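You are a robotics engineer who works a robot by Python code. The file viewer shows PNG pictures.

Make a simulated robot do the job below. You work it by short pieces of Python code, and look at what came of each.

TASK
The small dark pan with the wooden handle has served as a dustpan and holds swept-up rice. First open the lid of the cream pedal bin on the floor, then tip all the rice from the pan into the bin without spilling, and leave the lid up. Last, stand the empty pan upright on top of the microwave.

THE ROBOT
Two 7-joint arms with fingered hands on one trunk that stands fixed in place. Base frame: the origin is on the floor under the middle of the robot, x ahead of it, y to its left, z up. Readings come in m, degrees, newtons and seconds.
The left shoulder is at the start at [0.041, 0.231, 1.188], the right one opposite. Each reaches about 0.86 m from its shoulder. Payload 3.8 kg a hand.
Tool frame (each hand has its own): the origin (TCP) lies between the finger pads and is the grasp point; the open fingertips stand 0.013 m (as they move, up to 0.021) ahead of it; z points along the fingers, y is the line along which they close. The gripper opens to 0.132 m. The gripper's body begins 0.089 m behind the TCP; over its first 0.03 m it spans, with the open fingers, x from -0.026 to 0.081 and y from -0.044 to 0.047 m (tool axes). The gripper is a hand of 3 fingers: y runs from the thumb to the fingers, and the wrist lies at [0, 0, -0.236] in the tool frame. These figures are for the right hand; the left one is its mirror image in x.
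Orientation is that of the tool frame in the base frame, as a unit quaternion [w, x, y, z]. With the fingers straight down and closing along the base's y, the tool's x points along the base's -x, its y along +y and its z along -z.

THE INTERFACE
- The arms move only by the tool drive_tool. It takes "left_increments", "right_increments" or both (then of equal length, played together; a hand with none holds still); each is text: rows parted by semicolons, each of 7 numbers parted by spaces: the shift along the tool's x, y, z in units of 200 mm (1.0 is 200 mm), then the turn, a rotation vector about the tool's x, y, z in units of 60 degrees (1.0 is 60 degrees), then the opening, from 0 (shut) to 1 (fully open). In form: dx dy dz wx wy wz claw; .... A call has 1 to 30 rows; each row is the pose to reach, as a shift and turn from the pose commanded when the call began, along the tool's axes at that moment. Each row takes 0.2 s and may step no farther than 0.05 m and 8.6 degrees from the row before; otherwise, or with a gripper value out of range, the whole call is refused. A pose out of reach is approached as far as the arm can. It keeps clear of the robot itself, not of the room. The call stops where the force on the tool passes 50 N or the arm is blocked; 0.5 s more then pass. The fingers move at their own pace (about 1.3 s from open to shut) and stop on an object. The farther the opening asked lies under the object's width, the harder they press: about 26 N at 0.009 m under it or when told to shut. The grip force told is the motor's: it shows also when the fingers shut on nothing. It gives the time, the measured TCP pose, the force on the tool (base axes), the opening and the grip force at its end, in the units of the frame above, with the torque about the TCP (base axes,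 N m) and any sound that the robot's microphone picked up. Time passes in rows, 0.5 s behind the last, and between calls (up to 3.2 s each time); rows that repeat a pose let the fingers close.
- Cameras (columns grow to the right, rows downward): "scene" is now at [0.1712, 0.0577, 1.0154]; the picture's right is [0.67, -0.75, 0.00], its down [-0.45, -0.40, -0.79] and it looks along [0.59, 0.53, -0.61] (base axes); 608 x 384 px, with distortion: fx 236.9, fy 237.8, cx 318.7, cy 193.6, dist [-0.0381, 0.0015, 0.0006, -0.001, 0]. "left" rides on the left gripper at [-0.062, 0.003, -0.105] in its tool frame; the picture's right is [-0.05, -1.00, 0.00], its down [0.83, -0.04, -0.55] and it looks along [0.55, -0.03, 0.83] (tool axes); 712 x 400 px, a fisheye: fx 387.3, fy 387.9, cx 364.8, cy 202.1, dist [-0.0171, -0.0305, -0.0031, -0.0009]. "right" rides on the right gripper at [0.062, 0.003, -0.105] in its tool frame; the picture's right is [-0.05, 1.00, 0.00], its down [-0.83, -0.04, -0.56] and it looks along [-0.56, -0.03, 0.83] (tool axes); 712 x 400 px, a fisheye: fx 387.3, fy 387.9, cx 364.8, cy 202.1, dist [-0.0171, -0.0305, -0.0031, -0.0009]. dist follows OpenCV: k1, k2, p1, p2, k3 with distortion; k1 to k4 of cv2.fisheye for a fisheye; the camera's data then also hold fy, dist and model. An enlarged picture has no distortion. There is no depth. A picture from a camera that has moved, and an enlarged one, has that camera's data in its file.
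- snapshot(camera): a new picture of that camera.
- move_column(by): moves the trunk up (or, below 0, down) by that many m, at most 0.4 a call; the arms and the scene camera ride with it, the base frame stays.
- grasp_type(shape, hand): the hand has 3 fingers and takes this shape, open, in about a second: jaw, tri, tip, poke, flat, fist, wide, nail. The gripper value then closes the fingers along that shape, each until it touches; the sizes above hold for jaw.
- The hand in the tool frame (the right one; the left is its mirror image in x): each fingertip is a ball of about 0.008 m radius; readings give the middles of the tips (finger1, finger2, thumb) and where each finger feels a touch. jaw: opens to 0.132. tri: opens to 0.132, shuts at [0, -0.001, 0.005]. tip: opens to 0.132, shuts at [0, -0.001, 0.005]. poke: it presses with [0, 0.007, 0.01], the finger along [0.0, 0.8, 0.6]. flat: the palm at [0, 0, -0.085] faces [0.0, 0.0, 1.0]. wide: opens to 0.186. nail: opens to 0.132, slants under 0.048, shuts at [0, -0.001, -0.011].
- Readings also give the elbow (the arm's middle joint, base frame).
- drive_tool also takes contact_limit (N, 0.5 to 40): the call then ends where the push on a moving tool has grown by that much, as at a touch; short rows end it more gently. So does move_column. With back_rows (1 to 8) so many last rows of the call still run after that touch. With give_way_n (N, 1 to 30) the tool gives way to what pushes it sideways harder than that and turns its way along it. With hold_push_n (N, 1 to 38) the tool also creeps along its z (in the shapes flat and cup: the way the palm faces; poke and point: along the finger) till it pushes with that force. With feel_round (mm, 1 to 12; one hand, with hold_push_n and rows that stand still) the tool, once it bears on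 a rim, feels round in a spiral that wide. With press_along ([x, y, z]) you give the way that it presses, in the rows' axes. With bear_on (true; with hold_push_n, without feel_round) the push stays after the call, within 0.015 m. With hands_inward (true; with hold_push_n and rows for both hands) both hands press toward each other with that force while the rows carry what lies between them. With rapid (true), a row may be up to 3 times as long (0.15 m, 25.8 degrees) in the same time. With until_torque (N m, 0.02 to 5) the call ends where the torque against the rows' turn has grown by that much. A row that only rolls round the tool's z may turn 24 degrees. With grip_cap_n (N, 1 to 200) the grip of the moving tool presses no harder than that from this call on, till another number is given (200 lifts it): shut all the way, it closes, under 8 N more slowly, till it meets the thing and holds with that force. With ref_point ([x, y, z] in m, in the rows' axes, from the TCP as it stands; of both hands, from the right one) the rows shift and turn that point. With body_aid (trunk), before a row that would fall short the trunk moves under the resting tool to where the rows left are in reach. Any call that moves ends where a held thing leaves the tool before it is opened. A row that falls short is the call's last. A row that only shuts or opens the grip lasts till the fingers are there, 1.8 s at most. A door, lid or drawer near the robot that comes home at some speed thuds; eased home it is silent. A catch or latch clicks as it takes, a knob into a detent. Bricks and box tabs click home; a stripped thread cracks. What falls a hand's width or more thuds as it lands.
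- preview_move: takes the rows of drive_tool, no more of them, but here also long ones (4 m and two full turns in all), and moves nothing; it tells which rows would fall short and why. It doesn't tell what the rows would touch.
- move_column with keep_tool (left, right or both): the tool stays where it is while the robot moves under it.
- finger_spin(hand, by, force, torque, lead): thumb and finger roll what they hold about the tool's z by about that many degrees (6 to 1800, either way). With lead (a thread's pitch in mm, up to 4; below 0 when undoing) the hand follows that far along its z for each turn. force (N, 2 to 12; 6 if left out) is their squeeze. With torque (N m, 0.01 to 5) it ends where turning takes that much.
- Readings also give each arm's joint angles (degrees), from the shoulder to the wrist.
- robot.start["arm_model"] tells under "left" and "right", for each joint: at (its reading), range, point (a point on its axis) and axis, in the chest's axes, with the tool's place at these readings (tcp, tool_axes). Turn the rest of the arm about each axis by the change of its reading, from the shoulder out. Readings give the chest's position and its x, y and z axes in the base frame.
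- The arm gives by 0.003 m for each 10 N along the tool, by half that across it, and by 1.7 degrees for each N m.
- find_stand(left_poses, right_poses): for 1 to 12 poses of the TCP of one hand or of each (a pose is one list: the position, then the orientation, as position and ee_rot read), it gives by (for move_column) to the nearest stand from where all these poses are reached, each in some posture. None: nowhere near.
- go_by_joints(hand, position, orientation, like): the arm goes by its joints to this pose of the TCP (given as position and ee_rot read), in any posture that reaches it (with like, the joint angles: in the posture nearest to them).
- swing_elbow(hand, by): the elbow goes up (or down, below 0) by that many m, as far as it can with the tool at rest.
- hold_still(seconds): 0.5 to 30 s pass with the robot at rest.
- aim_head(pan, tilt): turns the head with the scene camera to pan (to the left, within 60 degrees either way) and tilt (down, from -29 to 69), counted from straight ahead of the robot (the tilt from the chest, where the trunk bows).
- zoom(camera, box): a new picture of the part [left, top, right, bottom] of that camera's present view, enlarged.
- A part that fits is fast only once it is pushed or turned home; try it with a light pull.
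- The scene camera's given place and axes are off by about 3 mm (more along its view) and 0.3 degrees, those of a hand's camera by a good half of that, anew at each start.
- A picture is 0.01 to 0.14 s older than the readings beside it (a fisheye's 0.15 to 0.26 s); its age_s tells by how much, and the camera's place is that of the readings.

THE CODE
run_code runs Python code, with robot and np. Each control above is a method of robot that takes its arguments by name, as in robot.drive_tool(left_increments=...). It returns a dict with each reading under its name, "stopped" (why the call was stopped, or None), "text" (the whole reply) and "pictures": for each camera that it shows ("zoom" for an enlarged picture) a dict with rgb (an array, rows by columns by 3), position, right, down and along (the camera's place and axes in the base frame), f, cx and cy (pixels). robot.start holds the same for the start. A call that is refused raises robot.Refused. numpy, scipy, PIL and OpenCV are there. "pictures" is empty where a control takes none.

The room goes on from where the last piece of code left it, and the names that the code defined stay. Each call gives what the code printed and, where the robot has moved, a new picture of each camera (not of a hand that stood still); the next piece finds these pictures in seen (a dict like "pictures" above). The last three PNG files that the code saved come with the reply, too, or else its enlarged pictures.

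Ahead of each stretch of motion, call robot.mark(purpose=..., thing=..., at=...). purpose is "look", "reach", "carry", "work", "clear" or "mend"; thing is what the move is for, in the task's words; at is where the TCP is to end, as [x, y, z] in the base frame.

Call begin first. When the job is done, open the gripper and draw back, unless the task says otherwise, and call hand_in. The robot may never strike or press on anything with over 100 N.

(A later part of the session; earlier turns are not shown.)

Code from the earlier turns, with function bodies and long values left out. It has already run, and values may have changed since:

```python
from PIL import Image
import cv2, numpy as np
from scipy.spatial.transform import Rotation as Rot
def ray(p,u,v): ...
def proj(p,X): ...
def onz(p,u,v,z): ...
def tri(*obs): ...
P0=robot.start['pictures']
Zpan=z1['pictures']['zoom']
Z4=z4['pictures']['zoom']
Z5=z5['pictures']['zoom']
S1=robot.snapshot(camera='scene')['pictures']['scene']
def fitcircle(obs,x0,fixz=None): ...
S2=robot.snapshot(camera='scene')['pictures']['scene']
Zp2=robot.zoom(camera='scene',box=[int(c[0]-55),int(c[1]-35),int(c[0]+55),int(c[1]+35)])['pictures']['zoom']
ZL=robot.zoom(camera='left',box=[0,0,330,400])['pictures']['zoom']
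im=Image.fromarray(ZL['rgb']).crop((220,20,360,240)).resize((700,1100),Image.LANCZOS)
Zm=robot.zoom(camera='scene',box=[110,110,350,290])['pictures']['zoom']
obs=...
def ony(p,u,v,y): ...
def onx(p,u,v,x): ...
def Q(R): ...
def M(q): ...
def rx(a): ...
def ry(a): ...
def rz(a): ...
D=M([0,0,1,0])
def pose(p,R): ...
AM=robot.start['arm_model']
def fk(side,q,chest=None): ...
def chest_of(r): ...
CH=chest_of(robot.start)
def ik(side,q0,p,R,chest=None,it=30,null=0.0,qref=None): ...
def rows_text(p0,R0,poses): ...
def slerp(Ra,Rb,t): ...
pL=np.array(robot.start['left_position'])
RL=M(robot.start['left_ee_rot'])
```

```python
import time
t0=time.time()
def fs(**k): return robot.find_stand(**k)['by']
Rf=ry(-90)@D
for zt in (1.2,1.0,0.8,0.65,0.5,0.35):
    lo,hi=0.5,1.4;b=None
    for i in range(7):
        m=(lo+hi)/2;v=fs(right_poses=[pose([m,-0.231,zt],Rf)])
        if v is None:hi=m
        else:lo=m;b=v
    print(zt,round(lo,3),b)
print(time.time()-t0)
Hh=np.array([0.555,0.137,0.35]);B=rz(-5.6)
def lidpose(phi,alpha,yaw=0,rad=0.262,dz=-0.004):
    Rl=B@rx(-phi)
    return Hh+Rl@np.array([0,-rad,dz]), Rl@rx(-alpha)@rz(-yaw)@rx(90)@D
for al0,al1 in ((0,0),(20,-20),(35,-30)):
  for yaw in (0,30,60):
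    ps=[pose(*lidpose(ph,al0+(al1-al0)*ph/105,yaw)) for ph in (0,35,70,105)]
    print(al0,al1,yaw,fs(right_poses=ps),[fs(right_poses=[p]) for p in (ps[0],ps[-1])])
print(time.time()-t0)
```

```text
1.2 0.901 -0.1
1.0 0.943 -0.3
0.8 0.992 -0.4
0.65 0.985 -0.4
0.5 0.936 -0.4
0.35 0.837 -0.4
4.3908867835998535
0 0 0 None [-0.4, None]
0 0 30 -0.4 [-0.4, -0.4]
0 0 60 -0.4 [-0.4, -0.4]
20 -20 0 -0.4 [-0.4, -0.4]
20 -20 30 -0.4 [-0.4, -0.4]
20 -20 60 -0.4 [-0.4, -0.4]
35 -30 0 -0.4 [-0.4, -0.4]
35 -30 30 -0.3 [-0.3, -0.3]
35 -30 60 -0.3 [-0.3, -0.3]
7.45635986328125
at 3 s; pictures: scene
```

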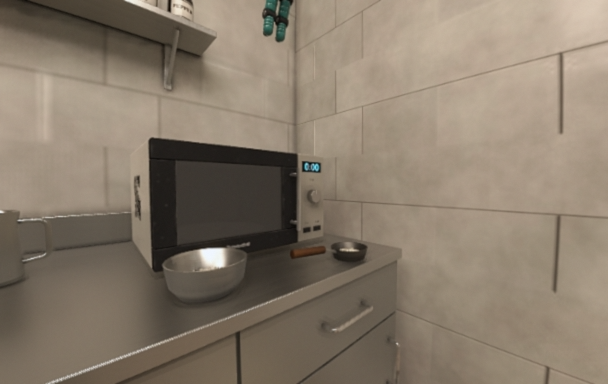

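```python
def chest_guess(by,beta_low=35):
    f=-by/0.4
    beta=14.68+(beta_low-14.68)*f
    cR=ry(beta)
    sh=np.array([0.041+0.107*f,0.231,1.187-0.437*f])
    return sh-cR@np.array(AM['left']['point'][1]),cR
rng=np.random.default_rng(0)
def sols(side,p,R,chest,n=60):
    rg=np.array(AM[side]['range']);out=[]
    for i in range(n):
        q0=rg[:,0]+(rg[:,1]-rg[:,0])*(0.15+0.7*rng.random(7))
        q,e,ea,pts=ik(side,q0,np.array(p),R,chest,it=40)
        if e<1e-3 and ea<0.3: out.append((q,pts[3]))
    return out
def show(side,p,R,chest,n=40,k=14):
    o=sols(side,p,R,chest,n);o.sort(key=lambda a:(a[0][5]>0,a[1][2]))
    for q,e in o[::max(1,len(o)//k)]:print('  ',q.round(0),e.round(2))
t0=time.time()
print('A');show('left',[0.56,0.465,0.914],rz(-6)@ry(-45)@D,chest_guess(0))
print('B');show('left',[0.445,0.02,0.46],rz(-15)@ry(-45)@D,chest_guess(-0.35))
print('C-');show('left',[0.445,0.02,0.46],rz(-15)@rx(-125)@ry(-45)@D,chest_guess(-0.4))
print('C+');show('left',[0.445,0.02,0.46],rz(-15)@rx(125)@ry(-45)@D,chest_guess(-0.4))
print('D');show('left',[0.44,0.68,1.203],rz(35)@ry(-45)@D,chest_guess(0))
print(time.time()-t0)
```

```text
A
   [ 40.  21.  42. 103.  27. -97.  61.] [0.2  0.35 0.89]
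   [ 36.  26.  36. 103.  33. -93.  68.] [0.18 0.38 0.9 ]
   [ 32.  32.  31. 102.  38. -89.  74.] [0.17 0.41 0.9 ]
   [ 28.  40.  24. 102.  44. -82.  81.] [0.14 0.44 0.92]
   [  64.    4.   72.  104.   -3. -104.   29.] [0.3  0.23 0.95]
   [  78.    1.   87.  104.  -16. -102.   14.] [0.33 0.2  1.  ]
   [ 47.  97. -51. 103.  70. -26. 122.] [0.12 0.55 1.19]
   [-66. 124.  50.  96.  72. -11. 133.] [0.15 0.52 1.25]
   [-49. 130.  26.  96.  41.  -3. 172.] [0.17 0.5  1.28]
   [126.  30. 147. 102. -57. -61. -37.] [0.35 0.27 1.29]
   [  47.   14.   51.  103. -163.  101. -129.] [0.23 0.31 0.9 ]
   [  24.   49.   17.  102. -129.   74.  -91.] [0.12 0.48 0.95]
   [  22.   57.   11.  102. -124.   67.  -86.] [0.11 0.51 0.98]
   [  81.    1.   91.  104.  161.  101. -169.] [0.34 0.2  1.02]
   [111.  12. 127. 103. 136.  81. 160.] [0.37 0.2  1.18]
   [ 116.   97. -133.  103. -123.   12.  -36.] [0.16 0.53 1.26]
   [ -47.  132.   23.   96. -164.    3.   18.] [0.17 0.49 1.28]
   [126.  29. 147. 102. 123.  62. 144.] [0.35 0.27 1.28]
B
   [ 33.   9. -41. 137. -21. -94. 118.] [0.14 0.26 0.45]
   [ 21.  -6. -34. 137. -27. -86.  99.] [0.07 0.18 0.46]
   [ 10. -23. -30. 136. -30. -76.  81.] [0.02 0.1  0.5 ]
   [ 10. -23. -30. 136. -30. -76.  80.] [0.02 0.1  0.5 ]
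   [ 10. -23. -30. 136. -30. -76.  80.] [0.02 0.1  0.5 ]
   [ 10. -23. -30. 136. -30. -76.  80.] [0.02 0.1  0.5 ]
   [  62.   34.  -64.  139.   -3. -103.  159.] [0.31 0.34 0.53]
   [  88.   40.  -87.  139.    9. -102. -172.] [0.41 0.34 0.63]
   [  88.   40.  -88.  139.    9. -102. -172.] [0.41 0.34 0.63]
   [ 134.   25. -128.  138.   25.  -85. -122.] [0.46 0.19 0.84]
   [ 156.   -0. -144.  137.   27.  -69.  -89.] [0.38 0.04 0.91]
   [ 40.  18. -46. 138. 164.  98. -50.] [0.19 0.29 0.46]
   [ 14. -17. -31. 136. 151.  79. -93.] [0.03 0.13 0.48]
   [ 105.   39. -103.  139. -164.   98.   26.] [0.45 0.3  0.71]
   [ 106.   39. -104.  139. -164.   98.   27.] [0.45 0.3  0.71]
   [ 109.   38. -107.  139. -162.   96.   30.] [0.45 0.29 0.72]
C-
   [ 14.  11. -13. 110. 133. -44.  83.] [0.04 0.29 0.41]
   [ 19.  26. -25. 110. 162. -35.  60.] [0.08 0.36 0.42]
   [ 14. -20.  12. 110. 102. -73. 101.] [0.03 0.13 0.43]
   [ 14. -22.  14. 110. 101. -75. 101.] [0.04 0.12 0.43]
   [  27.   38.  -39.  110. -164.  -34.   31.] [0.13 0.42 0.44]
   [  42.   51.  -62.  111. -131.  -46.    4.] [0.22 0.45 0.48]
   [  45.   52.  -65.  111. -128.  -48.    2.] [0.23 0.45 0.49]
   [  64.   56.  -90.  111. -111.  -63.   -9.] [0.31 0.44 0.53]
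   [  87.   50. -120.  111.  -97.  -85.  -15.] [0.39 0.39 0.58]
   [ 105.   33. -147.  110.  -82. -111.  -15.] [0.45 0.29 0.62]
   [ 13.   6.  -9. 109. -53.  48. -93.] [0.03 0.27 0.41]
   [ 14.   8. -11. 110. -50.  46. -95.] [0.04 0.28 0.41]
   [  15.   15.  -16.  110.  -40.   41. -102.] [0.05 0.31 0.41]
   [  19.   25.  -25.  110.  -19.   35. -119.] [0.08 0.36 0.42]
   [  21.   30.  -29.  110.   -8.   33. -129.] [0.09 0.38 0.43]
   [ 15. -23.  15. 110. -80.  76. -79.] [0.04 0.12 0.43]
   [ 15. -23.  15. 110. -80.  76. -79.] [0.04 0.12 0.43]
   [  26.   38.  -39.  110.   15.   34. -148.] [0.13 0.41 0.44]
C+
   [  38.    3.  -61.   89. -112.  -96.   62.] [0.15 0.21 0.4 ]
   [  41.    5.  -64.   89. -109.  -99.   60.] [0.17 0.22 0.4 ]
   [  29.   -3.  -52.   89. -123.  -85.   67.] [0.1  0.19 0.4 ]
   [  48.    8.  -72.   89. -102. -108.   58.] [0.21 0.23 0.4 ]
   [  51.    9.  -75.   89.  -99. -111.   57.] [0.23 0.23 0.41]
   [  21.  -10.  -43.   88. -135.  -77.   74.] [0.06 0.16 0.41]
   [  55.   10.  -79.   89.  -96. -115.   57.] [0.25 0.23 0.41]
   [  48.    8.  -71.   89.   77.  107. -122.] [0.21 0.22 0.4 ]
   [  51.    9.  -75.   89.   81.  111. -123.] [0.22 0.23 0.41]
   [ 13. -19. -35.  88.  31.  69. -96.] [0.03 0.12 0.44]
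   [ 10. -23. -31.  88.  24.  67. -90.] [0.02 0.1  0.45]
   [ 10. -23. -31.  88.  23.  66. -90.] [0.02 0.1  0.45]
   [ 10. -23. -31.  88.  23.  66. -90.] [0.02 0.1  0.45]
   [ 10. -23. -31.  88.  23.  66. -90.] [0.02 0.1  0.45]
D
   [  50.   70.   40.   90.   32. -114.   97.] [0.19 0.53 1.1 ]
   [  44.   75.   39.   89.   40. -111.  103.] [0.16 0.54 1.11]
   [  89.   42.   62.   91.  -33. -114.   47.] [0.34 0.39 1.15]
   [  95.   39.   67.   92.  -42. -109.   41.] [0.35 0.37 1.17]
   [  98.   38.   69.   92.  -45. -107.   38.] [0.35 0.36 1.18]
   [ -6.  97.  53.  87.  71. -84. 120.] [0.05 0.56 1.21]
   [111.  35.  79.  92. -59. -96.  29.] [0.36 0.32 1.24]
   [-66. 100.  99.  86.  81. -72. 123.] [0.03 0.55 1.26]
   [ 81. 124. -57.  91.  90. -64. 123.] [0.02 0.53 1.29]
   [ 38. 137. -38.  89. 115. -44. 117.] [0.02 0.48 1.37]
   [ 37. 138. -38.  89. 116. -43. 117.] [0.02 0.48 1.37]
   [ 163.   43.  119.   91. -111.  -40.   24.] [0.21 0.31 1.45]
   [  90.   42.   63.   91.  146.  113. -134.] [0.34 0.38 1.15]
   [   6.   94.   46.   87. -112.   88.  -61.] [0.07 0.56 1.19]
   [ 109.   35.   78.   92.  122.   97. -150.] [0.36 0.32 1.23]
   [ 42. 135. -38.  89. -68.  46. -61.] [0.02 0.49 1.36]
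   [ 170.   47.  124.   91.   57.   33. -149.] [0.18 0.33 1.46]
5.066711902618408
at 3 s; pictures: none, as the robot has not moved
```

```python
def swivel_family(side,q0,p,R,chest,step=6,n=40):
    # self-motion curve without limits
    out=[]
    for sgn in (1,-1):
        q=np.array(q0,float);prev=None;lst=[]
        for i in range(n):
            for k in range(4):
                T,Rt,pts,axs=fk(side,q,chest)
                e=np.r_[p-T,0.3*Rot.from_matrix(R@Rt.T).as_rotvec()]
                J=np.vstack([np.cross(axs,T-pts).T,0.3*axs.T])
                q=q+np.degrees(np.linalg.pinv(J)@e)
            lst.append((q.copy(),pts[3].copy()))
            nv=np.linalg.svd(J)[2][-1]
            if prev is None: nv=nv*sgn
            elif nv@prev<0: nv=-nv
            prev=nv;q=q+step*nv
        out=lst[::-1]+out[1:] if sgn==-1 else lst
    return out
for by in (-0.2,-0.3):
  for th in (35,50):
    for yaw in (-25,0):
        ch=chest_guess(by);Rb=rz(yaw)@ry(-th)@D;pb=np.array([0.543,0.0,0.46])-rz(yaw)@np.array([0.115,0,0])
        q,e,ea,pts=ik('left',[40,10,-30,90,-10,-50,110],pb,Rb,ch,it=60)
        print(by,th,yaw,round(e,3))
        for q,el in swivel_family('left',q,pb,Rb,ch,step=25,n=6)[::2]: print('    ',q.round(0),el.round(2))
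```

```text
-0.2 35 -25 0.0
     [ 15. -52.  22. 113. -11. -60.  26.] [ 0.05 -0.01  0.73]
     [  9. -27.  -3. 113.  -9. -65.  57.] [0.02 0.09 0.65]
     [ 16.   2. -22. 113.  -4. -69.  91.] [0.05 0.24 0.61]
     [ 31.  27. -44. 114.   2. -69. 125.] [0.15 0.35 0.64]
     [ 53.  41. -71. 115.   6. -67. 156.] [0.26 0.39 0.71]
     [  79.   43. -101.  115.    8.  -64.  185.] [0.36 0.37 0.79]
-0.2 35 0 0.0
     [ -4. -69.   8. 103. -36. -28.  54.] [ 0.05 -0.06  0.82]
     [ -3. -48. -10. 103. -44. -44.  84.] [0.   0.   0.73]
     [ 10. -20. -26. 104. -38. -65. 113.] [0.02 0.12 0.64]
     [ 27.   4. -44. 105. -25. -82. 141.] [0.11 0.23 0.61]
     [ 48.  20. -66. 106.  -7. -90. 170.] [0.23 0.29 0.65]
     [ 73.  26. -92. 106.  12. -89. 198.] [0.34 0.28 0.73]
-0.2 50 -25 0.0
     [  2. -43.  12. 112.  15. -50.  19.] [0.01 0.03 0.7 ]
     [  1. -18.  -8. 112.   6. -45.  55.] [-0.02  0.14  0.64]
     [  8.   6. -25. 112.  -5. -44.  93.] [0.01 0.26 0.62]
     [ 22.  27. -44. 113. -15. -49. 130.] [0.09 0.36 0.63]
     [ 42.  41. -70. 113. -19. -57. 163.] [0.21 0.41 0.68]
     [  68.   44. -100.  114.  -19.  -66.  191.] [0.32 0.39 0.75]
-0.2 50 0 0.0
     [-16. -55.  -7. 100. -19. -15.  53.] [-0.01 -0.02  0.77]
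     [-11. -42. -14. 100. -44. -22.  91.] [-0.03  0.02  0.72]
     [  1. -20. -28. 101. -52. -42. 123.] [-0.02  0.12  0.65]
     [ 19.   4. -46. 102. -44. -66. 148.] [0.06 0.23 0.61]
     [ 41.  19. -69. 103. -30. -84. 173.] [0.19 0.29 0.63]
     [ 66.  22. -95. 103. -10. -94. 200.] [0.31 0.28 0.7 ]
-0.3 35 -25 0.0
     [  7. -63.   2. 132. -23. -71.  23.] [ 0.06 -0.05  0.69]
     [ 12. -32. -11. 132. -18. -83.  56.] [0.03 0.07 0.56]
     [ 22.  -1. -23. 133.  -7. -91.  90.] [0.08 0.22 0.5 ]
     [ 37.  26. -39. 133.   5. -91. 123.] [0.18 0.34 0.53]
     [ 59.  45. -62. 134.  14. -86. 153.] [0.3  0.4  0.61]
     [ 87.  51. -91. 135.  17. -79. 180.] [0.39 0.39 0.72]
-0.3 35 0 0.0
     [-43. -61. -52. 119. -49. -45.  68.] [ 0.01 -0.05  0.73]
     [ -9. -47. -33. 121. -50. -60.  84.] [-0.01 -0.    0.65]
     [ 15. -21. -34. 122. -42. -84. 107.] [0.04 0.11 0.54]
     [  35.    2.  -45.  123.  -26. -103.  134.] [0.15 0.22 0.51]
     [  56.   20.  -61.  124.   -4. -111.  164.] [0.27 0.28 0.55]
     [  80.   28.  -81.  124.   17. -107.  194.] [0.38 0.29 0.64]
-0.3 50 -25 0.0
     [ -7. -56.  -3. 132.   4. -63.  16.] [ 0.02 -0.02  0.66]
     [  0. -25. -14. 133.  -2. -62.  54.] [-0.02  0.1   0.56]
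     [ 11.   4. -25. 134.  -7. -65.  90.] [0.02 0.25 0.51]
     [ 27.  30. -42. 134. -10. -70. 125.] [0.13 0.37 0.53]
     [ 50.  47. -66. 135. -11. -76. 157.] [0.25 0.42 0.6 ]
     [ 78.  51. -96. 136. -10. -81. 184.] [0.36 0.4  0.68]
-0.3 50 0 0.0
     [-47. -55. -48. 118. -30. -23.  57.] [-0.03 -0.04  0.73]
     [-21. -42. -37. 120. -47. -36.  87.] [-0.05  0.01  0.65]
     [  2. -19. -39. 121. -51. -59. 114.] [-0.02  0.12  0.55]
     [ 25.   4. -50. 122. -43. -85. 137.] [0.09 0.23 0.5 ]
     [  49.   20.  -68.  123.  -27. -104.  164.] [0.24 0.29 0.53]
     [  74.   25.  -88.  123.   -6. -112.  193.] [0.35 0.28 0.61]
at 3 s; pictures: none, as the robot has not moved
```

```python
za2=robot.zoom(camera='scene',box=[230,0,330,63])['pictures']['zoom']
print('mug',tri((S2,45,222),(P0['left'],229,228)),onz(S2,15,283,0.88),onz(P0['left'],240,245,0.88))
for z in (0.98,1.0,1.02): print(z,onz(P0['left'],224,308,z),onz(S2,10,212,z))
obs=[(Zm,[(166,328),(345,303),(260,293),(250,341)]),(P0['left'],[(171,68),(218,22),(266,68),(218,117)]),(Z5,[(452,548),(320,657),(310,630),(420,527)])]
print(fitcircle(obs,[0.32,0.5,0.935,0.07]))
```

```text
mug (array([0.1258, 0.4792, 1.0265]), [0.0044, 0.0044]) [0.0387 0.7938 0.88  ] [-0.0251  0.5241  0.88  ]
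0.98 [-0.0962  0.5431  0.98  ] [-0.0678  1.3808  0.98  ]
1.0 [-0.0716  0.5326  1.    ] [-0.0161  1.0945  1.    ]
1.02 [-0.0471  0.5221  1.02  ] [0.0356 0.8082 1.02  ]
(array([0.3215, 0.5015, 0.9412, 0.0691]), array([ 0.0044, -0.0053,  0.0023,  0.0009,  0.0004, -0.0005,  0.0006,
       -0.0039, -0.0021,  0.0032,  0.0008, -0.001 ]))
at 3 s; pictures: 165_zoom.png
```

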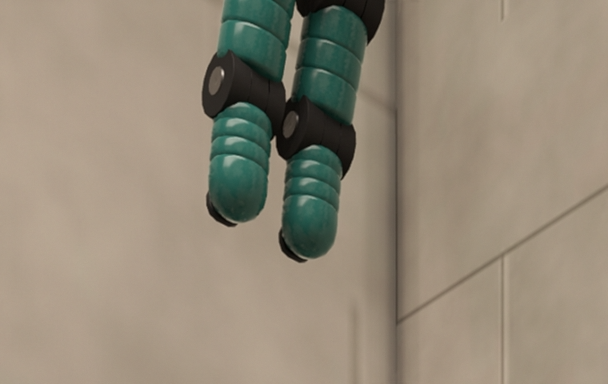

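```python
for bl in (25,45):
  for by in (-0.3,-0.35):
    q=np.array(AM['left']['at'])
    for b in np.linspace(0,by,8)[1:]:
        q,e,ea,pts=ik('left',q,pL+np.array([0,0,b]),RL,chest_guess(b,bl))
    print(bl,by,q.round(0),round(e,3),pts[3],pts[5])
ch=chest_guess(-0.32)
for flip in (0,180):
    p,R=lidpose(0,25,35);print('start',flip);show('right',p,R@rz(flip),ch,k=10)
    p,R=lidpose(105,-25,35);print('end',flip);show('right',p,R@rz(flip),ch,k=10)
```

```text
25 -0.3 [170.  90. -97. 100. -46. 115. -37.] 0.054 [0.2211 0.4814 1.0386] [0.3846 0.2995 1.2107]
25 -0.35 [170.  92. -94. 102. -45. 115. -34.] 0.062 [0.2332 0.4864 0.9775] [0.384  0.2982 1.1544]
45 -0.3 [170.  95. -79. 106. -49. 115. -30.] 0.073 [0.2414 0.497  0.9996] [0.3751 0.3074 1.1883]
45 -0.35 [170.  97. -73. 109. -47. 115. -27.] 0.082 [0.2545 0.5028 0.9336] [0.3725 0.3099 1.1293]
start 0
   [  25.   -6.   22.   95.   65.  -62. -100.] [ 0.09 -0.21  0.48]
   [ 21.  19.  -4.  95.  81. -37. -90.] [ 0.09 -0.33  0.49]
   [ 27.  41. -28.  95. 105. -12. -93.] [ 0.14 -0.43  0.54]
   [  39.   54.  -51.   96. -116.   -9.  143.] [ 0.2  -0.47  0.59]
   [  45.   57.  -62.   96. -100.  -15.  132.] [ 0.23 -0.47  0.61]
   [  35.  -20.   44.   96. -127.   78.   70.] [ 0.13 -0.13  0.5 ]
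   [ 23.  30. -16.  95. -90.  24.  92.] [ 0.11 -0.39  0.51]
   [ 28.  42. -30.  95. -71.  11.  85.] [ 0.14 -0.43  0.54]
   [ 31.  47. -38.  95. -38.   5.  57.] [ 0.17 -0.45  0.56]
   [ 33.  49. -41.  95.  -8.   4.  29.] [ 0.17 -0.45  0.57]
   [ 34.  50. -44.  96.  23.   4.  -1.] [ 0.18 -0.46  0.57]
   [ 36.  52. -47.  96.  49.   6. -25.] [ 0.19 -0.46  0.58]
   [ 38.  53. -50.  96.  60.   8. -34.] [ 0.2  -0.47  0.59]
   [ 44.  57. -60.  96.  78.  14. -47.] [ 0.22 -0.47  0.6 ]
end 0
   [  82.  -23.  -24.   81.  -20. -104.  -34.] [ 0.3  -0.03  0.63]
   [  82.  -23.  -24.   81.  -20. -104.  -34.] [ 0.3  -0.03  0.63]
   [  82.  -23.  -24.   81.  -20. -104.  -34.] [ 0.3  -0.03  0.63]
   [  82.  -23.  -25.   81.  -20. -104.  -34.] [ 0.3  -0.03  0.63]
   [  86.  -16.  -32.   81.   -8. -106.  -25.] [ 0.33 -0.06  0.64]
   [  94.   -7.  -43.   81.    9. -106.  -12.] [ 0.37 -0.08  0.66]
   [ 102.    1.  -53.   82.   24. -103.   -1.] [ 0.4 -0.1  0.7]
   [ 105.    3.  -58.   82.   30. -101.    3.] [ 0.41 -0.11  0.72]
   [110.   6. -64.  82.  37. -98.   8.] [ 0.42 -0.11  0.74]
   [112.   7. -66.  82.  40. -96.  10.] [ 0.43 -0.12  0.76]
   [137.  11. -96.  82.  69. -72.  27.] [ 0.42 -0.1   0.89]
   [ 166.   -2. -131.   81.  105.  -37.   30.] [ 0.32 -0.02  0.99]
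   [ 82. -23. -24.  80. 160. 104. 146.] [ 0.3  -0.03  0.63]
   [ 168.   -5. -135.   81.  -69.   34. -153.] [ 0.31 -0.01  0.99]
start 180
   [ 22.   2.  13.  95.  70. -54.  84.] [ 0.09 -0.25  0.48]
   [ 27.  40. -28.  95. 104. -13.  88.] [ 0.14 -0.43  0.54]
   [  35.   51.  -45.   96. -145.   -5.  -11.] [ 0.19 -0.46  0.58]
   [  97.  -17.  142.   95.    0. -106.   19.] [ 0.35 -0.08  0.64]
   [  99.  -15.  145.   95.   -3. -106.   16.] [ 0.36 -0.08  0.65]
   [  99.  -14.  147.   95.   -4. -106.   15.] [ 0.36 -0.08  0.65]
   [  86.   56. -123.   96.  -74.  -52.  -44.] [ 0.37 -0.42  0.69]
   [  25.   -8.   24.   95. -116.   64. -101.] [ 0.1  -0.2   0.48]
   [  36.  -21.   46.   96. -128.   79. -111.] [ 0.13 -0.13  0.5 ]
   [ 28.  43. -32.  95. -66.   9. -99.] [ 0.15 -0.44  0.55]
   [  31.   46.  -37.   95.  -46.    6. -116.] [ 0.16 -0.45  0.56]
   [  33.   49.  -41.   95.   -1.    4. -157.] [ 0.18 -0.46  0.57]
   [ 64.  61. -90.  96.  95.  32. 130.] [ 0.29 -0.47  0.65]
end 180
   [  82.  -23.  -24.   81.  -20. -104.  146.] [ 0.3  -0.03  0.63]
   [  82.  -23.  -25.   81.  -20. -104.  146.] [ 0.3  -0.03  0.63]
   [  87.  -15.  -33.   81.   -7. -106.  155.] [ 0.33 -0.06  0.64]
   [  97.   -4.  -47.   81.   15. -105.  172.] [ 0.39 -0.09  0.68]
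   [ 119.   10.  -75.   82.   49.  -90. -163.] [ 0.43 -0.12  0.8 ]
   [ 163.   -0. -128.   82.  101.  -41. -149.] [ 0.34 -0.03  0.98]
   [ 82. -23. -24.  80. 160. 104. -34.] [ 0.3  -0.03  0.63]
   [  98.   -3.  -49.   81. -163.  105.   -6.] [ 0.39 -0.09  0.68]
   [ 104.    2.  -57.   82. -152.  101.    2.] [ 0.41 -0.11  0.71]
   [ 114.    8.  -69.   82. -137.   94.   12.] [ 0.43 -0.12  0.77]
   [ 119.    9.  -75.   82. -131.   90.   16.] [ 0.43 -0.12  0.8 ]
at 3 s; pictures: none, as the robot has not moved
```

```python
from scipy.interpolate import CubicSpline
def ease(n):
    t=np.linspace(0,1,n+1)[1:]
    return 0.5*t+0.5*(3*t*t-2*t**3)
def curve(p0,R0,g0,way,vmax=0.045,wmax=7.8,nmin=2):
    # smooth path through way points [(p,R,g),...]
    from scipy.spatial.transform import RotationSpline
    ps=np.array([p0]+[w[0] for w in way],float);Rs=[R0]+[w[1] for w in way];gs=[g0]+[w[2] for w in way]
    d=[max(np.linalg.norm(ps[i+1]-ps[i])/vmax,np.degrees(Rot.from_matrix(Rs[i].T@Rs[i+1]).magnitude())/wmax,0.3) for i in range(len(way))]
    s=np.r_[0,np.cumsum(d)]
    cs=CubicSpline(s,ps,bc_type='natural');rs=RotationSpline(s,Rot.from_matrix(np.array(Rs)))
    for n in range(max(nmin,int(s[-1])),200):
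        ss=ease(n)*s[-1];P=cs(ss);RR=rs(ss).as_matrix();G=np.interp(ss,s,gs)
        PP=np.vstack([ps[:1],P]);RA=np.concatenate([[R0],RR])
        st=np.linalg.norm(np.diff(PP,axis=0),axis=1).max()
        sa=max(np.degrees(Rot.from_matrix(RA[i].T@RA[i+1]).magnitude()) for i in range(n))
        if st<=vmax*1.05 and sa<=wmax*1.05:break
    return [(P[i],RR[i],G[i]) for i in range(n)]
def sim(side,q0,poses,chest,null=0.05,every=3):
    q=np.array(q0,float)
    for i,(p,R,g) in enumerate(poses):
        q,e,ea,pts=ik(side,q,p,R,chest,null=null)
        if i%every==0 or i==len(poses)-1:print(i,q.round(0),round(e,3),round(ea,1),'elb',pts[3].round(2),'wr',pts[5].round(2))
    return q
pR=np.array(robot.start['right_position']);RR0=M(robot.start['right_ee_rot'])
pl0,Rl0=lidpose(0,14,28)
print(pl0,Rl0)
Rready=slerp(RR0,Rl0,0.85)
pready=np.array([0.46,-0.215,0.75])
pathR=curve(pR,RR0,1.0,[(np.array([0.43,-0.16,1.07]),slerp(RR0,Rl0,0.45),0.6),(pready,Rready,0.3)])
print(len(pathR));sim('right',AM['right']['at'],pathR,CH)
print(robot.preview_move(right_increments=rows_text(pR,RR0,pathR))['text'])
FL=rz(180)
for thp,pp in ((85,[0.60,0.28,1.12]),(70,[0.58,0.28,1.05]),(75,[0.60,0.28,1.08])):
    Rp=ry(-thp)@D@FL
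    q,e,ea,pts=ik('left',[35,5,0,115,0,-60,-90],np.array(pp),Rp,CH,it=60)
    print(thp,q.round(0),e,pts[3],pts[5])
    for bl in (25,45):
        q2,e,ea,pts=ik('left',q,np.array(pp)-[0,0,0.3],Rp,chest_guess(-0.3,bl),it=60);print('   low',q2.round(0),round(e,3),pts[3],pts[5])
    for t in np.linspace(0,1,7):
        o=fk('left',np.array(AM['left']['at'])*(1-t)+q*t);print('     ',o[0].round(2),o[2][3].round(2),o[2][5].round(2))
```

```text
[ 0.5294 -0.1237  0.346 ] [[-0.8343  0.0236  0.5508]
 [ 0.5395  0.2408  0.8068]
 [-0.1136  0.9703 -0.2136]]
17
0 [ 141.   51.  -62.   91.  133. -112.   -2.] 0.0 0.0 elb [ 0.28 -0.32  1.39] wr [ 0.31 -0.05  1.54]
3 [126.  66. -59. 108. 125. -97.  -5.] 0.0 0.0 elb [ 0.27 -0.41  1.33] wr [ 0.34 -0.14  1.45]
6 [102.  84. -57. 122. 114. -72. -16.] 0.0 0.0 elb [ 0.22 -0.5   1.26] wr [ 0.36 -0.24  1.33]
9 [ 75.  94. -61. 126. 108. -39. -32.] 0.0 0.0 elb [ 0.17 -0.54  1.21] wr [ 0.37 -0.32  1.17]
12 [ 47.  86. -57. 117. 120. -17. -64.] 0.0 0.0 elb [ 0.15 -0.54  1.13] wr [ 0.36 -0.37  1.01]
15 [ 21.  64. -35.  99. 129. -26. -93.] 0.0 0.0 elb [ 0.1  -0.52  0.99] wr [ 0.35 -0.39  0.88]
16 [ 18.  57. -30.  94. 128. -30. -98.] 0.0 0.0 elb [ 0.09 -0.5   0.96] wr [ 0.35 -0.4   0.85]
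every row is in reach
right fingertips at the last pose, as now bent (base frame): [[0.456, -0.174, 0.814], [0.477, -0.185, 0.817], [0.456, -0.243, 0.681]]
85 [ 42.  13.  15. 128.   7. -70. -87.] 1.3218110918569998e-05 [0.2129 0.2891 0.8829] [0.3644 0.28   1.1406]
   low [ 47.  16.  18. 144.  10. -85. -85.] 0.0 [0.2833 0.301  0.5535] [0.3645 0.28   0.8406]
   low [ 61.  20.  20. 143.  10. -83. -84.] 0.0 [0.2762 0.3043 0.5559] [0.3643 0.2799 0.8407]
      [0.38 0.31 1.32] [0.15 0.44 1.41] [0.38 0.31 1.55]
      [0.43 0.09 1.26] [0.24 0.39 1.39] [0.42 0.18 1.48]
      [ 0.38 -0.1   1.27] [0.31 0.36 1.32] [0.42 0.09 1.4 ]
      [ 0.35 -0.16  1.37] [0.36 0.34 1.22] [0.4  0.06 1.33]
      [ 0.43 -0.08  1.45] [0.36 0.32 1.1 ] [0.39 0.09 1.29]
      [0.58 0.1  1.36] [0.31 0.31 0.98] [0.39 0.17 1.23]
      [0.6  0.28 1.12] [0.21 0.29 0.88] [0.36 0.28 1.14]
70 [ 40.  12.  14. 129.   8. -84. -87.] 3.782020506222594e-05 [0.2015 0.289  0.876 ] [0.3578 0.28   1.1309]
   low [ 38.  60.  -0. 144.  23. -83. -39.] 0.003 [0.2353 0.5008 0.672 ] [0.3614 0.2813 0.8314]
   low [ 54.  35.  14. 144.  17. -92. -67.] 0.0 [0.2484 0.3896 0.575 ] [0.3578 0.28   0.8309]
      [0.38 0.31 1.32] [0.15 0.44 1.41] [0.38 0.31 1.55]
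      [0.44 0.08 1.26] [0.24 0.39 1.39] [0.42 0.18 1.48]
      [ 0.39 -0.11  1.27] [0.31 0.36 1.32] [0.42 0.09 1.39]
      [ 0.37 -0.17  1.37] [0.36 0.34 1.21] [0.4  0.06 1.32]
      [ 0.47 -0.07  1.43] [0.35 0.32 1.09] [0.39 0.09 1.28]
      [0.6  0.11 1.31] [0.3  0.31 0.97] [0.39 0.17 1.22]
      [0.58 0.28 1.05] [0.2  0.29 0.88] [0.36 0.28 1.13]
75 [ 42.  13.  15. 126.   8. -79. -87.] 1.2903794248800214e-05 [0.2168 0.2888 0.8854] [0.3716 0.28   1.1412]
   low [ 48.  16.  18. 142.  11. -94. -85.] 0.0 [0.2865 0.2994 0.5551] [0.3716 0.28   0.8412]
   low [ 62.  20.  20. 142.  11. -93. -85.] 0.0 [0.2796 0.3026 0.5575] [0.3715 0.2799 0.8412]
      [0.38 0.31 1.32] [0.15 0.44 1.41] [0.38 0.31 1.55]
      [0.43 0.08 1.27] [0.24 0.39 1.39] [0.42 0.18 1.48]
      [ 0.39 -0.11  1.28] [0.31 0.36 1.32] [0.42 0.09 1.4 ]
      [ 0.36 -0.16  1.38] [0.35 0.34 1.22] [0.41 0.06 1.34]
      [ 0.47 -0.07  1.45] [0.36 0.32 1.1 ] [0.4  0.09 1.29]
      [0.6  0.11 1.34] [0.31 0.31 0.98] [0.4  0.17 1.23]
      [0.6  0.28 1.08] [0.22 0.29 0.89] [0.37 0.28 1.14]
at 3 s; pictures: scene
```

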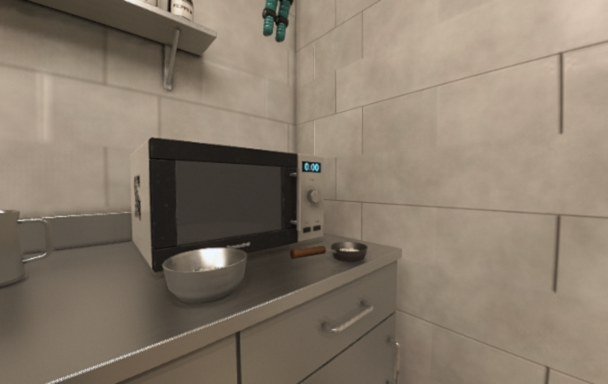

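```python
ST={'left':(pL,RL),'right':(pR,RR0)}
LAST={}
def brief(r,sides=('left','right')):
    global CH
    LAST['r']=r
    print('t',r.get('time_s'),'stopped:',r.get('stopped'))
    for s_ in sides:
        if s_+'_position' in r:
            print(s_,r[s_+'_position'],r[s_+'_ee_rot'],'F',r[s_+'_ft_force'],'T',r[s_+'_ft_torque'],'w',r[s_+'_grip_width'],'gf',r[s_+'_finger_force'])
            print('   q',r[s_+'_joint angles'],'elb',r[s_+'_elbow'],'tips',r[s_+'_fingertips'])
    if 'chest position' in r:
        CH=chest_of(r);print('chest',r['chest position'],round(np.degrees(np.arctan2(CH[1][0,2],CH[1][2,2])),1),r.get('trunk travel left (down, up)'))
    known=('time_s','stopped','text','pictures','chest position','chest axes','trunk travel left (down, up)','head pan, tilt')
    suf=('_position','_ee_rot','_ft_force','_ft_torque','_grip_width','_finger_force','_joint angles','_elbow','_fingertips','_shape')
    for k,v in r.items():
        if k not in known and not k.endswith(suf):print('  *',k,':',v)
def cur(side,r=None):
    r=r or LAST['r'];return np.array(r[side+'_position']),M(r[side+'_ee_rot'])
def drive(side,poses,**kw):
    p0,R0=ST[side]
    r=robot.drive_tool(**{side+'_increments':rows_text(p0,R0,poses)},**kw)
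    brief(r,(side,))
    p,R=cur(side,r)
    ep=np.linalg.norm(p-poses[-1][0]);ea=np.degrees(Rot.from_matrix(R.T@poses[-1][1]).magnitude())
    print('   off the aim by',round(ep,4),round(ea,2))
    ST[side]=(np.array(poses[-1][0]),poses[-1][1]) if (r.get('stopped') is None and ep<0.004 and ea<2) else (p,R)
    return r
robot.mark(purpose='reach',thing='lid of the cream pedal bin',at=list(map(float,pready)))
r=drive('right',pathR)
```

```text
t 6.9 stopped: None
right [0.4587, -0.2146, 0.7488] [0.192, 0.16, 0.821, 0.513] F [0.0, -0.1, 0.4] T [0.01, 0.03, 0.01] w 0.0382 gf 0.1
   q [21.2, 61.7, -37.2, 95.2, 140.2, -26.0, -106.0] elb [0.1043, -0.511, 0.9818] tips [[0.0117, 0.0272, 0.0052], [-0.0113, 0.0281, 0.0065], [0.0004, -0.0294, 0.0045]]
chest [0.0079, -0.0011, 1.1558] 15.0 [-0.452, 0.03]
  * right joints allow a turn about the tool's z of : [290.0, -80.0]
   off the aim by 0.0018 0.31
at 7 s; pictures: scene, right
```

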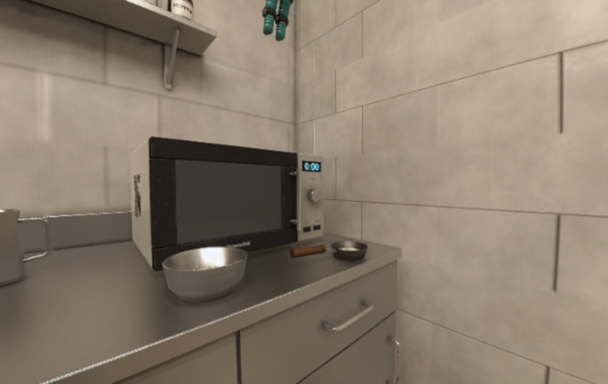

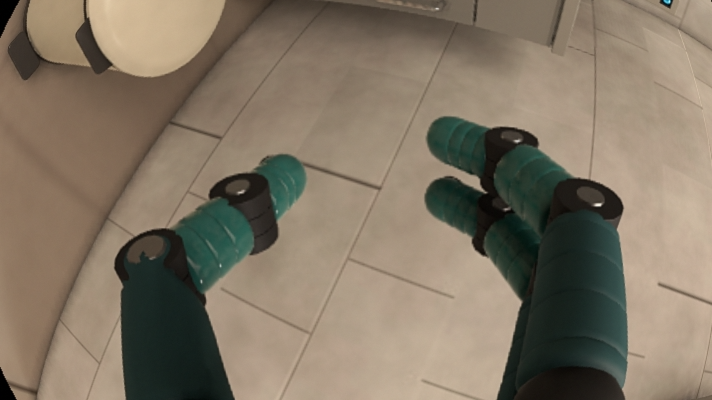

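```python
PR1=seen['right'];p_,R_=cur('right')
def toolplane(P,u,v,p,R,x):
    o,d=ray(P,u,v);o=R.T@(o-p);d=R.T@d
    return o+d*(x-o[0])/d[0]
print('thumb tip',toolplane(PR1,283,176,p_,R_,0),'dip',toolplane(PR1,238,187,p_,R_,0.011),'pip',toolplane(PR1,148,247,p_,R_,0.012))
print('f1 tip',toolplane(PR1,448,136,p_,R_,0.012),'dip',toolplane(PR1,511,135,p_,R_,0.023),'pip',toolplane(PR1,590,198,p_,R_,0.024))
def Gr(th,rho,flip):return rx(rho)@ry(-th)@D@rz(flip)
CH0=CH
for flip in (180,0):
    G=Gr(5,35,flip)
    print('A',flip);show('left',[0.563,0.465,0.916],rz(-6)@G,CH0,k=9)
G=Gr(5,35,180)
print('B');show('left',[0.44,0.0,0.47],rz(0)@G,chest_guess(-0.3),k=9)
print('C');show('left',[0.48,-0.06,0.46],rz(50)@ry(25)@rx(-135)@G,chest_guess(-0.3),k=9)
print('D');show('left',[0.33,0.71,1.203],rz(-6)@G,CH0,k=9)
```

```text
thumb tip [ 0.     -0.0265  0.0041] dip [ 0.011  -0.033  -0.0202] pip [ 0.012  -0.0487 -0.0466]
f1 tip [0.012  0.0276 0.0036] dip [ 0.023   0.039  -0.0206] pip [ 0.024   0.0455 -0.0517]
A 180
   [  60.   10.   29.   86.  -41. -106. -131.] [0.29 0.26 0.94]
   [  55.   47.  -15.   86.   17. -114.  -89.] [0.26 0.43 1.01]
   [  59.   56.  -28.   86.   30. -111.  -79.] [0.26 0.45 1.05]
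   [  64.   62.  -40.   87.   40. -106.  -72.] [0.26 0.47 1.08]
   [ 83.  71. -73.  87.  58. -93. -61.] [0.27 0.47 1.16]
   [ 128.    8.  147.   86. -143.  -27. -128.] [0.35 0.14 1.26]
   [ 128.   59. -147.   86.   91.  -57.  -51.] [0.31 0.39 1.3 ]
   [ 71.  -3.  53.  87. 118.  90.  37.] [0.31 0.18 0.98]
   [ 84. -10.  74.  87. 104.  76.  31.] [0.33 0.13 1.03]
   [105. -10. 106.  87.  85.  55.  29.] [0.34 0.1  1.12]
   [  80.   70.  -68.   87. -124.   95.  118.] [0.27 0.48 1.15]
A 0
   [  58.   14.   24.   86.  -36. -108.   53.] [0.29 0.28 0.94]
   [  54.   27.    9.   86.  -16. -115.   67.] [0.27 0.34 0.95]
   [ 81.  -9.  70.  87. -73. -79.  32.] [0.32 0.14 1.02]
   [  64.   62.  -40.   87.   40. -106.  108.] [0.26 0.47 1.08]
   [  70.   66.  -50.   87.   47. -102.  112.] [0.26 0.47 1.11]
   [ 80.  70. -68.  87.  56. -95. 118.] [0.27 0.48 1.15]
   [  57.   17.   20.   86.  149.  110. -124.] [0.28 0.3  0.94]
   [  67.   64.  -45.   87. -136.  104.  -70.] [0.26 0.47 1.09]
   [  69.   66.  -50.   87. -133.  102.  -68.] [0.26 0.47 1.11]
   [  89.   72.  -82.   87. -118.   89.  -59.] [0.27 0.47 1.18]
   [ 126.    5.  143.   87.   46.   30. -134.] [0.35 0.13 1.25]
B
   [ 103.   12.  -85.   83.   70. -114.    4.] [0.42 0.16 0.73]
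   [ 103.   12.  -85.   83.   70. -114.    4.] [0.42 0.16 0.73]
   [ 103.   12.  -86.   83.   70. -114.    4.] [0.42 0.16 0.73]
   [ 104.   12.  -87.   83.   71. -113.    4.] [0.42 0.16 0.73]
   [ 104.   12.  -87.   83.   72. -112.    5.] [0.42 0.15 0.74]
   [ 109.   12.  -93.   83.   78. -107.    6.] [0.43 0.15 0.76]
C
   [  19.    7.  -35.   94. -149.  -19.  172.] [0.06 0.25 0.51]
   [  31.   20.  -54.   94. -107.  -35.  144.] [0.14 0.31 0.51]
   [   9.  -16.  -14.   93.  121.  -26. -117.] [0.01 0.15 0.53]
   [   8.  -20.   -9.   93.  112.  -31. -113.] [0.01 0.12 0.54]
   [ 20.   8. -37.  94.  39.  20. -14.] [0.07 0.26 0.5 ]
   [ 20.   8. -36.  94.  35.  19. -12.] [0.07 0.26 0.5 ]
   [ 29.  18. -50.  94.  68.  31. -33.] [0.12 0.3  0.51]
   [ 29.  18. -51.  94.  69.  32. -34.] [0.13 0.31 0.51]
   [ 14.  -1. -27.  93.  -9.  17.  25.] [0.04 0.22 0.51]
   [ 11.  -8. -21.  93. -37.  20.  47.] [0.02 0.19 0.52]
   [ 45.  28. -72.  95.  91.  52. -39.] [0.22 0.34 0.53]
   [  8. -21.  -9.  93. -68.  31.  68.] [0.01 0.12 0.54]
   [ 54.  30. -83.  95.  98.  62. -39.] [0.26 0.33 0.55]
D
   [  87.   47.   56.   90.  -57. -115.  167.] [0.32 0.41 1.15]
   [  -5.   98.   56.   86.   59. -113. -115.] [0.06 0.56 1.22]
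   [ 125.  120.  -85.   91.   69. -103. -111.] [0.03 0.55 1.26]
   [  92.  122.  -59.   90.   77.  -97. -109.] [0.02 0.54 1.28]
   [ 139.   34.   96.   91. -112.  -59.  162.] [0.31 0.28 1.37]
   [104.  39.  68.  91. 104.  98. -21.] [0.35 0.35 1.21]
   [ -21.  100.   68.   85. -117.  109.   67.] [0.05 0.55 1.23]
   [  93.  122.  -60.   90. -103.   97.   71.] [0.02 0.54 1.28]
   [ 29. 147. -39.  87. -64.  62.  67.] [0.03 0.44 1.41]
   [170.  44. 120.  90.  12.  36.  18.] [0.18 0.31 1.47]
at 7 s; pictures: none, as the robot has not moved
```

```python
def chest_guess(by,beta_low=29):
    f=-by/0.4
    beta=14.68+(beta_low-14.68)*f
    cR=ry(beta)
    sh=np.array([0.041+0.107*f,0.231,1.187-0.437*f])
    return sh-cR@np.array(AM['left']['point'][1]),cR
def simcol(side,q,p,R,b0,b1):
    for b in np.linspace(b0,b1,7)[1:]:
        q,e,ea,pts=ik(side,q,p+np.array([0,0,b-b0]),R,chest_guess(b),null=0.03)
    print('col',b1,q.round(0),round(e,3),'elb',pts[3].round(2),'wr',pts[5].round(2));return q
TH,RHO=10,18
G=Gr(TH,RHO,0)
RA=rz(-6)@G;pA=np.array([0.563,0.465,0.918])
pP=np.array([0.52,0.29,1.31]);RP=RA
q=sim('left',AM['left']['at'],curve(pL,RL,1,[(pP,RP,0.3)]),chest_guess(0),every=10)
simcol('left',q,pP,RP,0,-0.28)
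print('to A');q=sim('left',q,curve(pP,RP,.3,[(pA-0.1*RA[:,2],RA,.3),(pA,RA,.3)]),chest_guess(0),every=4)
print('to B0');pB0=np.array([0.44,0.0,0.78]);RB=rz(0)@G
qB=sim('left',q,curve(pA,RA,0,[(pA+[0,-0.02,0.06],RA,0),(np.array([0.50,0.25,0.96]),RA,0),(pB0,RB,0)]),chest_guess(0),every=4)
qB=simcol('left',qB,pB0,RB,0,-0.28)
pB=pB0-[0,0,0.28]
way=[]
for t in (0.25,0.5,0.75,1.0):
    Rp=rz(45*t)@ry(30*t)@rx(-140*t)
    c=np.array([0.545,0.0,0.475-0.05*t])
    way.append((c-Rp@np.array([0.103,0,-0.02]),Rp@G,0))
print('pour');qC=sim('left',qB,curve(pB,RB,0,way),chest_guess(-0.28),every=3)
print('to D');pD=np.array([0.33,0.69,1.205]);RD=rz(20)@G
q=sim('left',qB,curve(pB0,RB,0,[(np.array([0.48,0.25,1.1]),RB,0),(np.array([0.40,0.52,1.26]),rz(10)@G,0),(pD+[0,0,0.04],RD,0),(pD,RD,0)]),chest_guess(0),every=3)
```

```text
0 [ 162.   75. -112.   79.  -53.  114.  -58.] 0.0 0.0 elb [0.17 0.42 1.41] wr [0.4  0.29 1.55]
3 [ 152.   61. -107.   67.  -71.  108.  -70.] 0.0 0.0 elb [0.24 0.36 1.41] wr [0.47 0.22 1.53]
col -0.28 [ 170.   70. -106.   80.  -69.  115.  -62.] 0.003 elb [0.27 0.4  1.11] wr [0.47 0.22 1.25]
to A
0 [ 150.   64. -106.   71.  -72.  107.  -68.] 0.0 0.0 elb [0.23 0.38 1.4 ] wr [0.47 0.23 1.51]
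4 [ 136.   79. -104.   91.  -82.   95.  -64.] 0.0 0.0 elb [0.22 0.46 1.34] wr [0.48 0.31 1.38]
8 [ 115.   84. -104.   93.  -92.   76.  -64.] 0.0 0.0 elb [0.23 0.49 1.27] wr [0.5  0.37 1.22]
11 [ 103.   80. -102.   87.  -96.   67.  -65.] 0.0 0.0 elb [0.25 0.49 1.24] wr [0.51 0.4  1.14]
to B0
0 [ 104.   80. -100.   87.  -96.   70.  -66.] 0.0 0.0 elb [0.24 0.49 1.24] wr [0.52 0.39 1.16]
4 [110.  80. -94.  94. -94.  81. -61.] 0.0 0.0 elb [0.24 0.48 1.26] wr [0.5  0.34 1.22]
8 [109.  69. -92. 109. -97.  86. -34.] 0.0 0.0 elb [0.29 0.44 1.25] wr [0.46 0.2  1.19]
12 [ 106.   46.  -94.  108. -100.   86.  -10.] 0.0 0.0 elb [0.36 0.34 1.21] wr [0.42 0.06 1.11]
16 [ 103.   27.  -97.   96. -102.   84.   -0.] 0.0 0.0 elb [0.38 0.24 1.16] wr [ 0.4  -0.03  1.04]
19 [ 101.   18. -100.   86. -102.   82.    2.] 0.0 0.0 elb [0.37 0.19 1.13] wr [ 0.4  -0.07  1.  ]
col -0.28 [ 112.   22.  -98.  102. -102.   87.   15.] 0.0 elb [0.44 0.2  0.84] wr [ 0.4  -0.07  0.72]
pour
0 [ 112.   24.  -98.  104. -103.   84.   16.] 0.0 0.0 elb [0.45 0.21 0.84] wr [ 0.4  -0.06  0.72]
3 [ 108.   34.  -95.  110. -107.   73.   20.] 0.0 0.0 elb [0.44 0.27 0.84] wr [ 0.41 -0.01  0.73]
6 [  99.   45.  -91.  117. -116.   59.   24.] 0.0 0.0 elb [0.43 0.34 0.81] wr [0.42 0.06 0.72]
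9 [  83.   53.  -83.  122. -134.   44.   34.] 0.0 0.0 elb [0.38 0.41 0.76] wr [0.4  0.12 0.68]
12 [  55.   52.  -66.  122. -159.   31.   43.] 0.0 0.0 elb [0.29 0.44 0.66] wr [0.36 0.15 0.61]
15 [  24.   33.  -43.  114. -163.   15.   23.] 0.0 0.0 elb [0.14 0.39 0.56] wr [0.32 0.15 0.53]
18 [  15.   17.  -38.  100. -157.  -10.    7.] 0.0 0.0 elb [0.07 0.31 0.53] wr [0.28 0.11 0.46]
21 [  17.    9.  -43.   84. -146.  -36.   -2.] 0.0 0.0 elb [0.08 0.27 0.52] wr [0.26 0.06 0.41]
24 [  24.    3.  -49.   69. -138.  -58.   -3.] 0.0 0.0 elb [0.11 0.23 0.52] wr [0.26 0.01 0.38]
to D
0 [ 104.   20. -101.   89. -100.   81.    2.] 0.0 0.0 elb [0.37 0.2  1.15] wr [ 0.4  -0.06  1.02]
3 [110.  31. -99.  98. -96.  82.  -1.] 0.0 0.0 elb [0.37 0.25 1.2 ] wr [ 0.41 -0.02  1.08]
6 [116.  44. -97. 105. -91.  86.  -8.] 0.0 0.0 elb [0.35 0.31 1.26] wr [0.43 0.04 1.16]
9 [122.  58. -94. 108. -85.  91. -20.] 0.0 0.0 elb [0.32 0.37 1.3 ] wr [0.44 0.11 1.24]
12 [127.  71. -91. 106. -81.  99. -33.] 0.0 0.0 elb [0.27 0.43 1.32] wr [0.44 0.18 1.33]
15 [131.  82. -88. 102. -80. 107. -46.] 0.0 0.0 elb [0.21 0.47 1.33] wr [0.42 0.27 1.4 ]
18 [140.  93. -92.  95. -83. 115. -60.] 0.0 0.0 elb [0.16 0.5  1.33] wr [0.4  0.37 1.45]
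21 [ 170.   98. -125.   80.  -90.  115.  -78.] 0.008 0.2 elb [0.11 0.51 1.34] wr [0.36 0.49 1.49]
24 [ 170.  101. -125.   64. -101.  115.  -94.] 0.014 0.2 elb [0.1  0.52 1.32] wr [0.34 0.59 1.49]
27 [ 145.  111.  -99.   73. -106.  115.  -92.] 0.002 0.2 elb [0.08 0.54 1.28] wr [0.32 0.61 1.44]
28 [ 141.  113.  -97.   77. -104.  113.  -90.] 0.0 0.0 elb [0.07 0.54 1.27] wr [0.32 0.61 1.43]
at 7 s; pictures: none, as the robot has not moved
```

```python
G=Gr(16,20,0);RA=rz(-6)@G
pP=np.array([0.54,0.30,1.31])
path=curve(pL,RL,1.0,[(pP,RA,0.33)],vmax=0.035)
q=sim('left',AM['left']['at'],path,CH,every=10);simcol('left',q,pP,RA,0,-0.28)
robot.mark(purpose='reach',thing='small dark pan (ready pose, elbow clear of the counter)',at=list(map(float,pP)))
r=drive('left',path)
```

```text
0 [ 164.   77. -113.   81.  -52.  115.  -57.] 0.0 0.0 elb [0.17 0.43 1.41] wr [0.39 0.3  1.55]
5 [ 150.   64. -104.   70.  -77.  104.  -70.] 0.0 0.0 elb [0.24 0.37 1.4 ] wr [0.47 0.23 1.52]
col -0.28 [164.  73. -96.  83. -78. 115. -62.] 0.0 elb [0.28 0.41 1.09] wr [0.47 0.23 1.24]
t 8.6 stopped: None
left [0.5425, 0.2996, 1.3118] [0.145, 0.076, 0.973, 0.165] F [-0.1, -0.1, 0.1] T [-0.03, -0.03, 0.01] w 0.0616 gf 0.0
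   q [157.0, 61.4, -116.5, 69.2, -69.8, 98.9, -72.0] elb [0.2219, 0.3643, 1.4226] tips [[-0.0115, 0.0327, 0.0046], [0.0124, 0.0325, 0.0052], [0.0002, -0.0441, 0.0049]]
chest [0.0076, -0.001, 1.1559] 15.0 [-0.452, 0.03]
  * left joints allow a turn about the tool's z of : [100.0, -250.0]
   off the aim by 0.0031 0.15
at 9 s; pictures: scene, left
```

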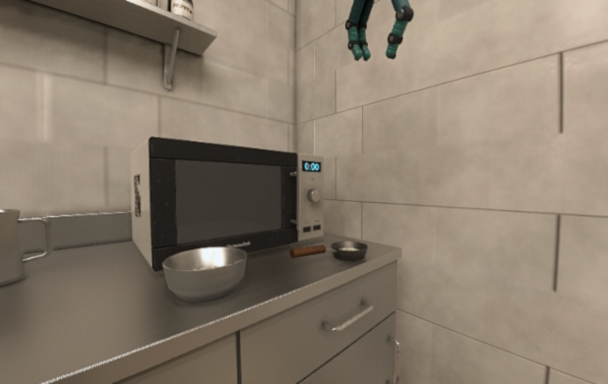

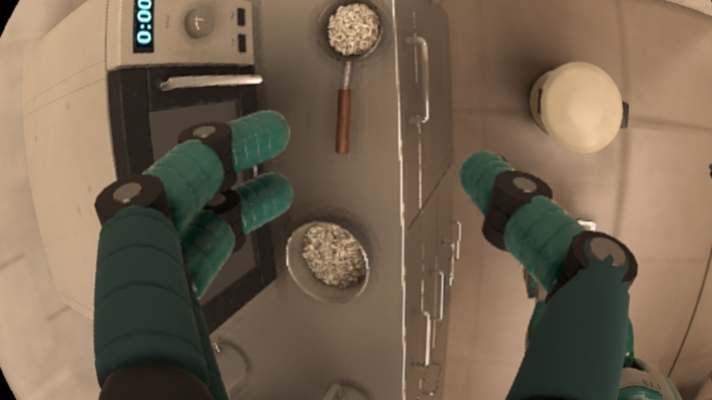

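```python
ZLp=robot.zoom(camera='left',box=[270,0,430,160])['pictures']['zoom']
ZLm=robot.zoom(camera='left',box=[10,0,270,340])['pictures']['zoom']
ZLb=robot.zoom(camera='left',box=[520,50,640,170])['pictures']['zoom']
Image.fromarray(ZLp['rgb']).save('a.png');Image.fromarray(ZLm['rgb']).save('b.png');Image.fromarray(ZLb['rgb']).save('c.png')
robot.mark(purpose='reach',thing='lid of the cream pedal bin',at=[0.46,-0.215,0.47])
r=robot.move_column(by=-0.28);brief(r)
```

```text
t 13.5 stopped: None
left [0.5825, 0.3002, 0.9761] [0.089, 0.085, 0.98, 0.159] F [1.4, -0.6, 0.2] T [0.04, 0.03, 0.01] w 0.0433 gf 0.0
   q [168.8, 72.3, -94.2, 80.8, -82.1, 115.2, -62.8] elb [0.3326, 0.4068, 1.0688] tips [[-0.0116, 0.0293, 0.0053], [0.0117, 0.0293, 0.004], [-0.0001, -0.031, 0.004]]
right [0.458, -0.2143, 0.4716] [0.191, 0.162, 0.823, 0.511] F [1.0, 0.0, 0.1] T [0.03, -0.01, 0.02] w 0.0387 gf 0.1
   q [17.9, 43.5, 3.0, 108.3, 101.0, -44.8, -84.0] elb [0.0572, -0.4594, 0.6214] tips [[0.0119, 0.0282, 0.005], [-0.0121, 0.0284, 0.0049], [0.0004, -0.0294, 0.0045]]
chest [0.0829, 0.0001, 0.8766] 40.0 [-0.172, 0.31]
  * the left hand was carried 0.041 m aside :
at 13 s; pictures: scene, right, left, a.png, b.png, c.png
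```

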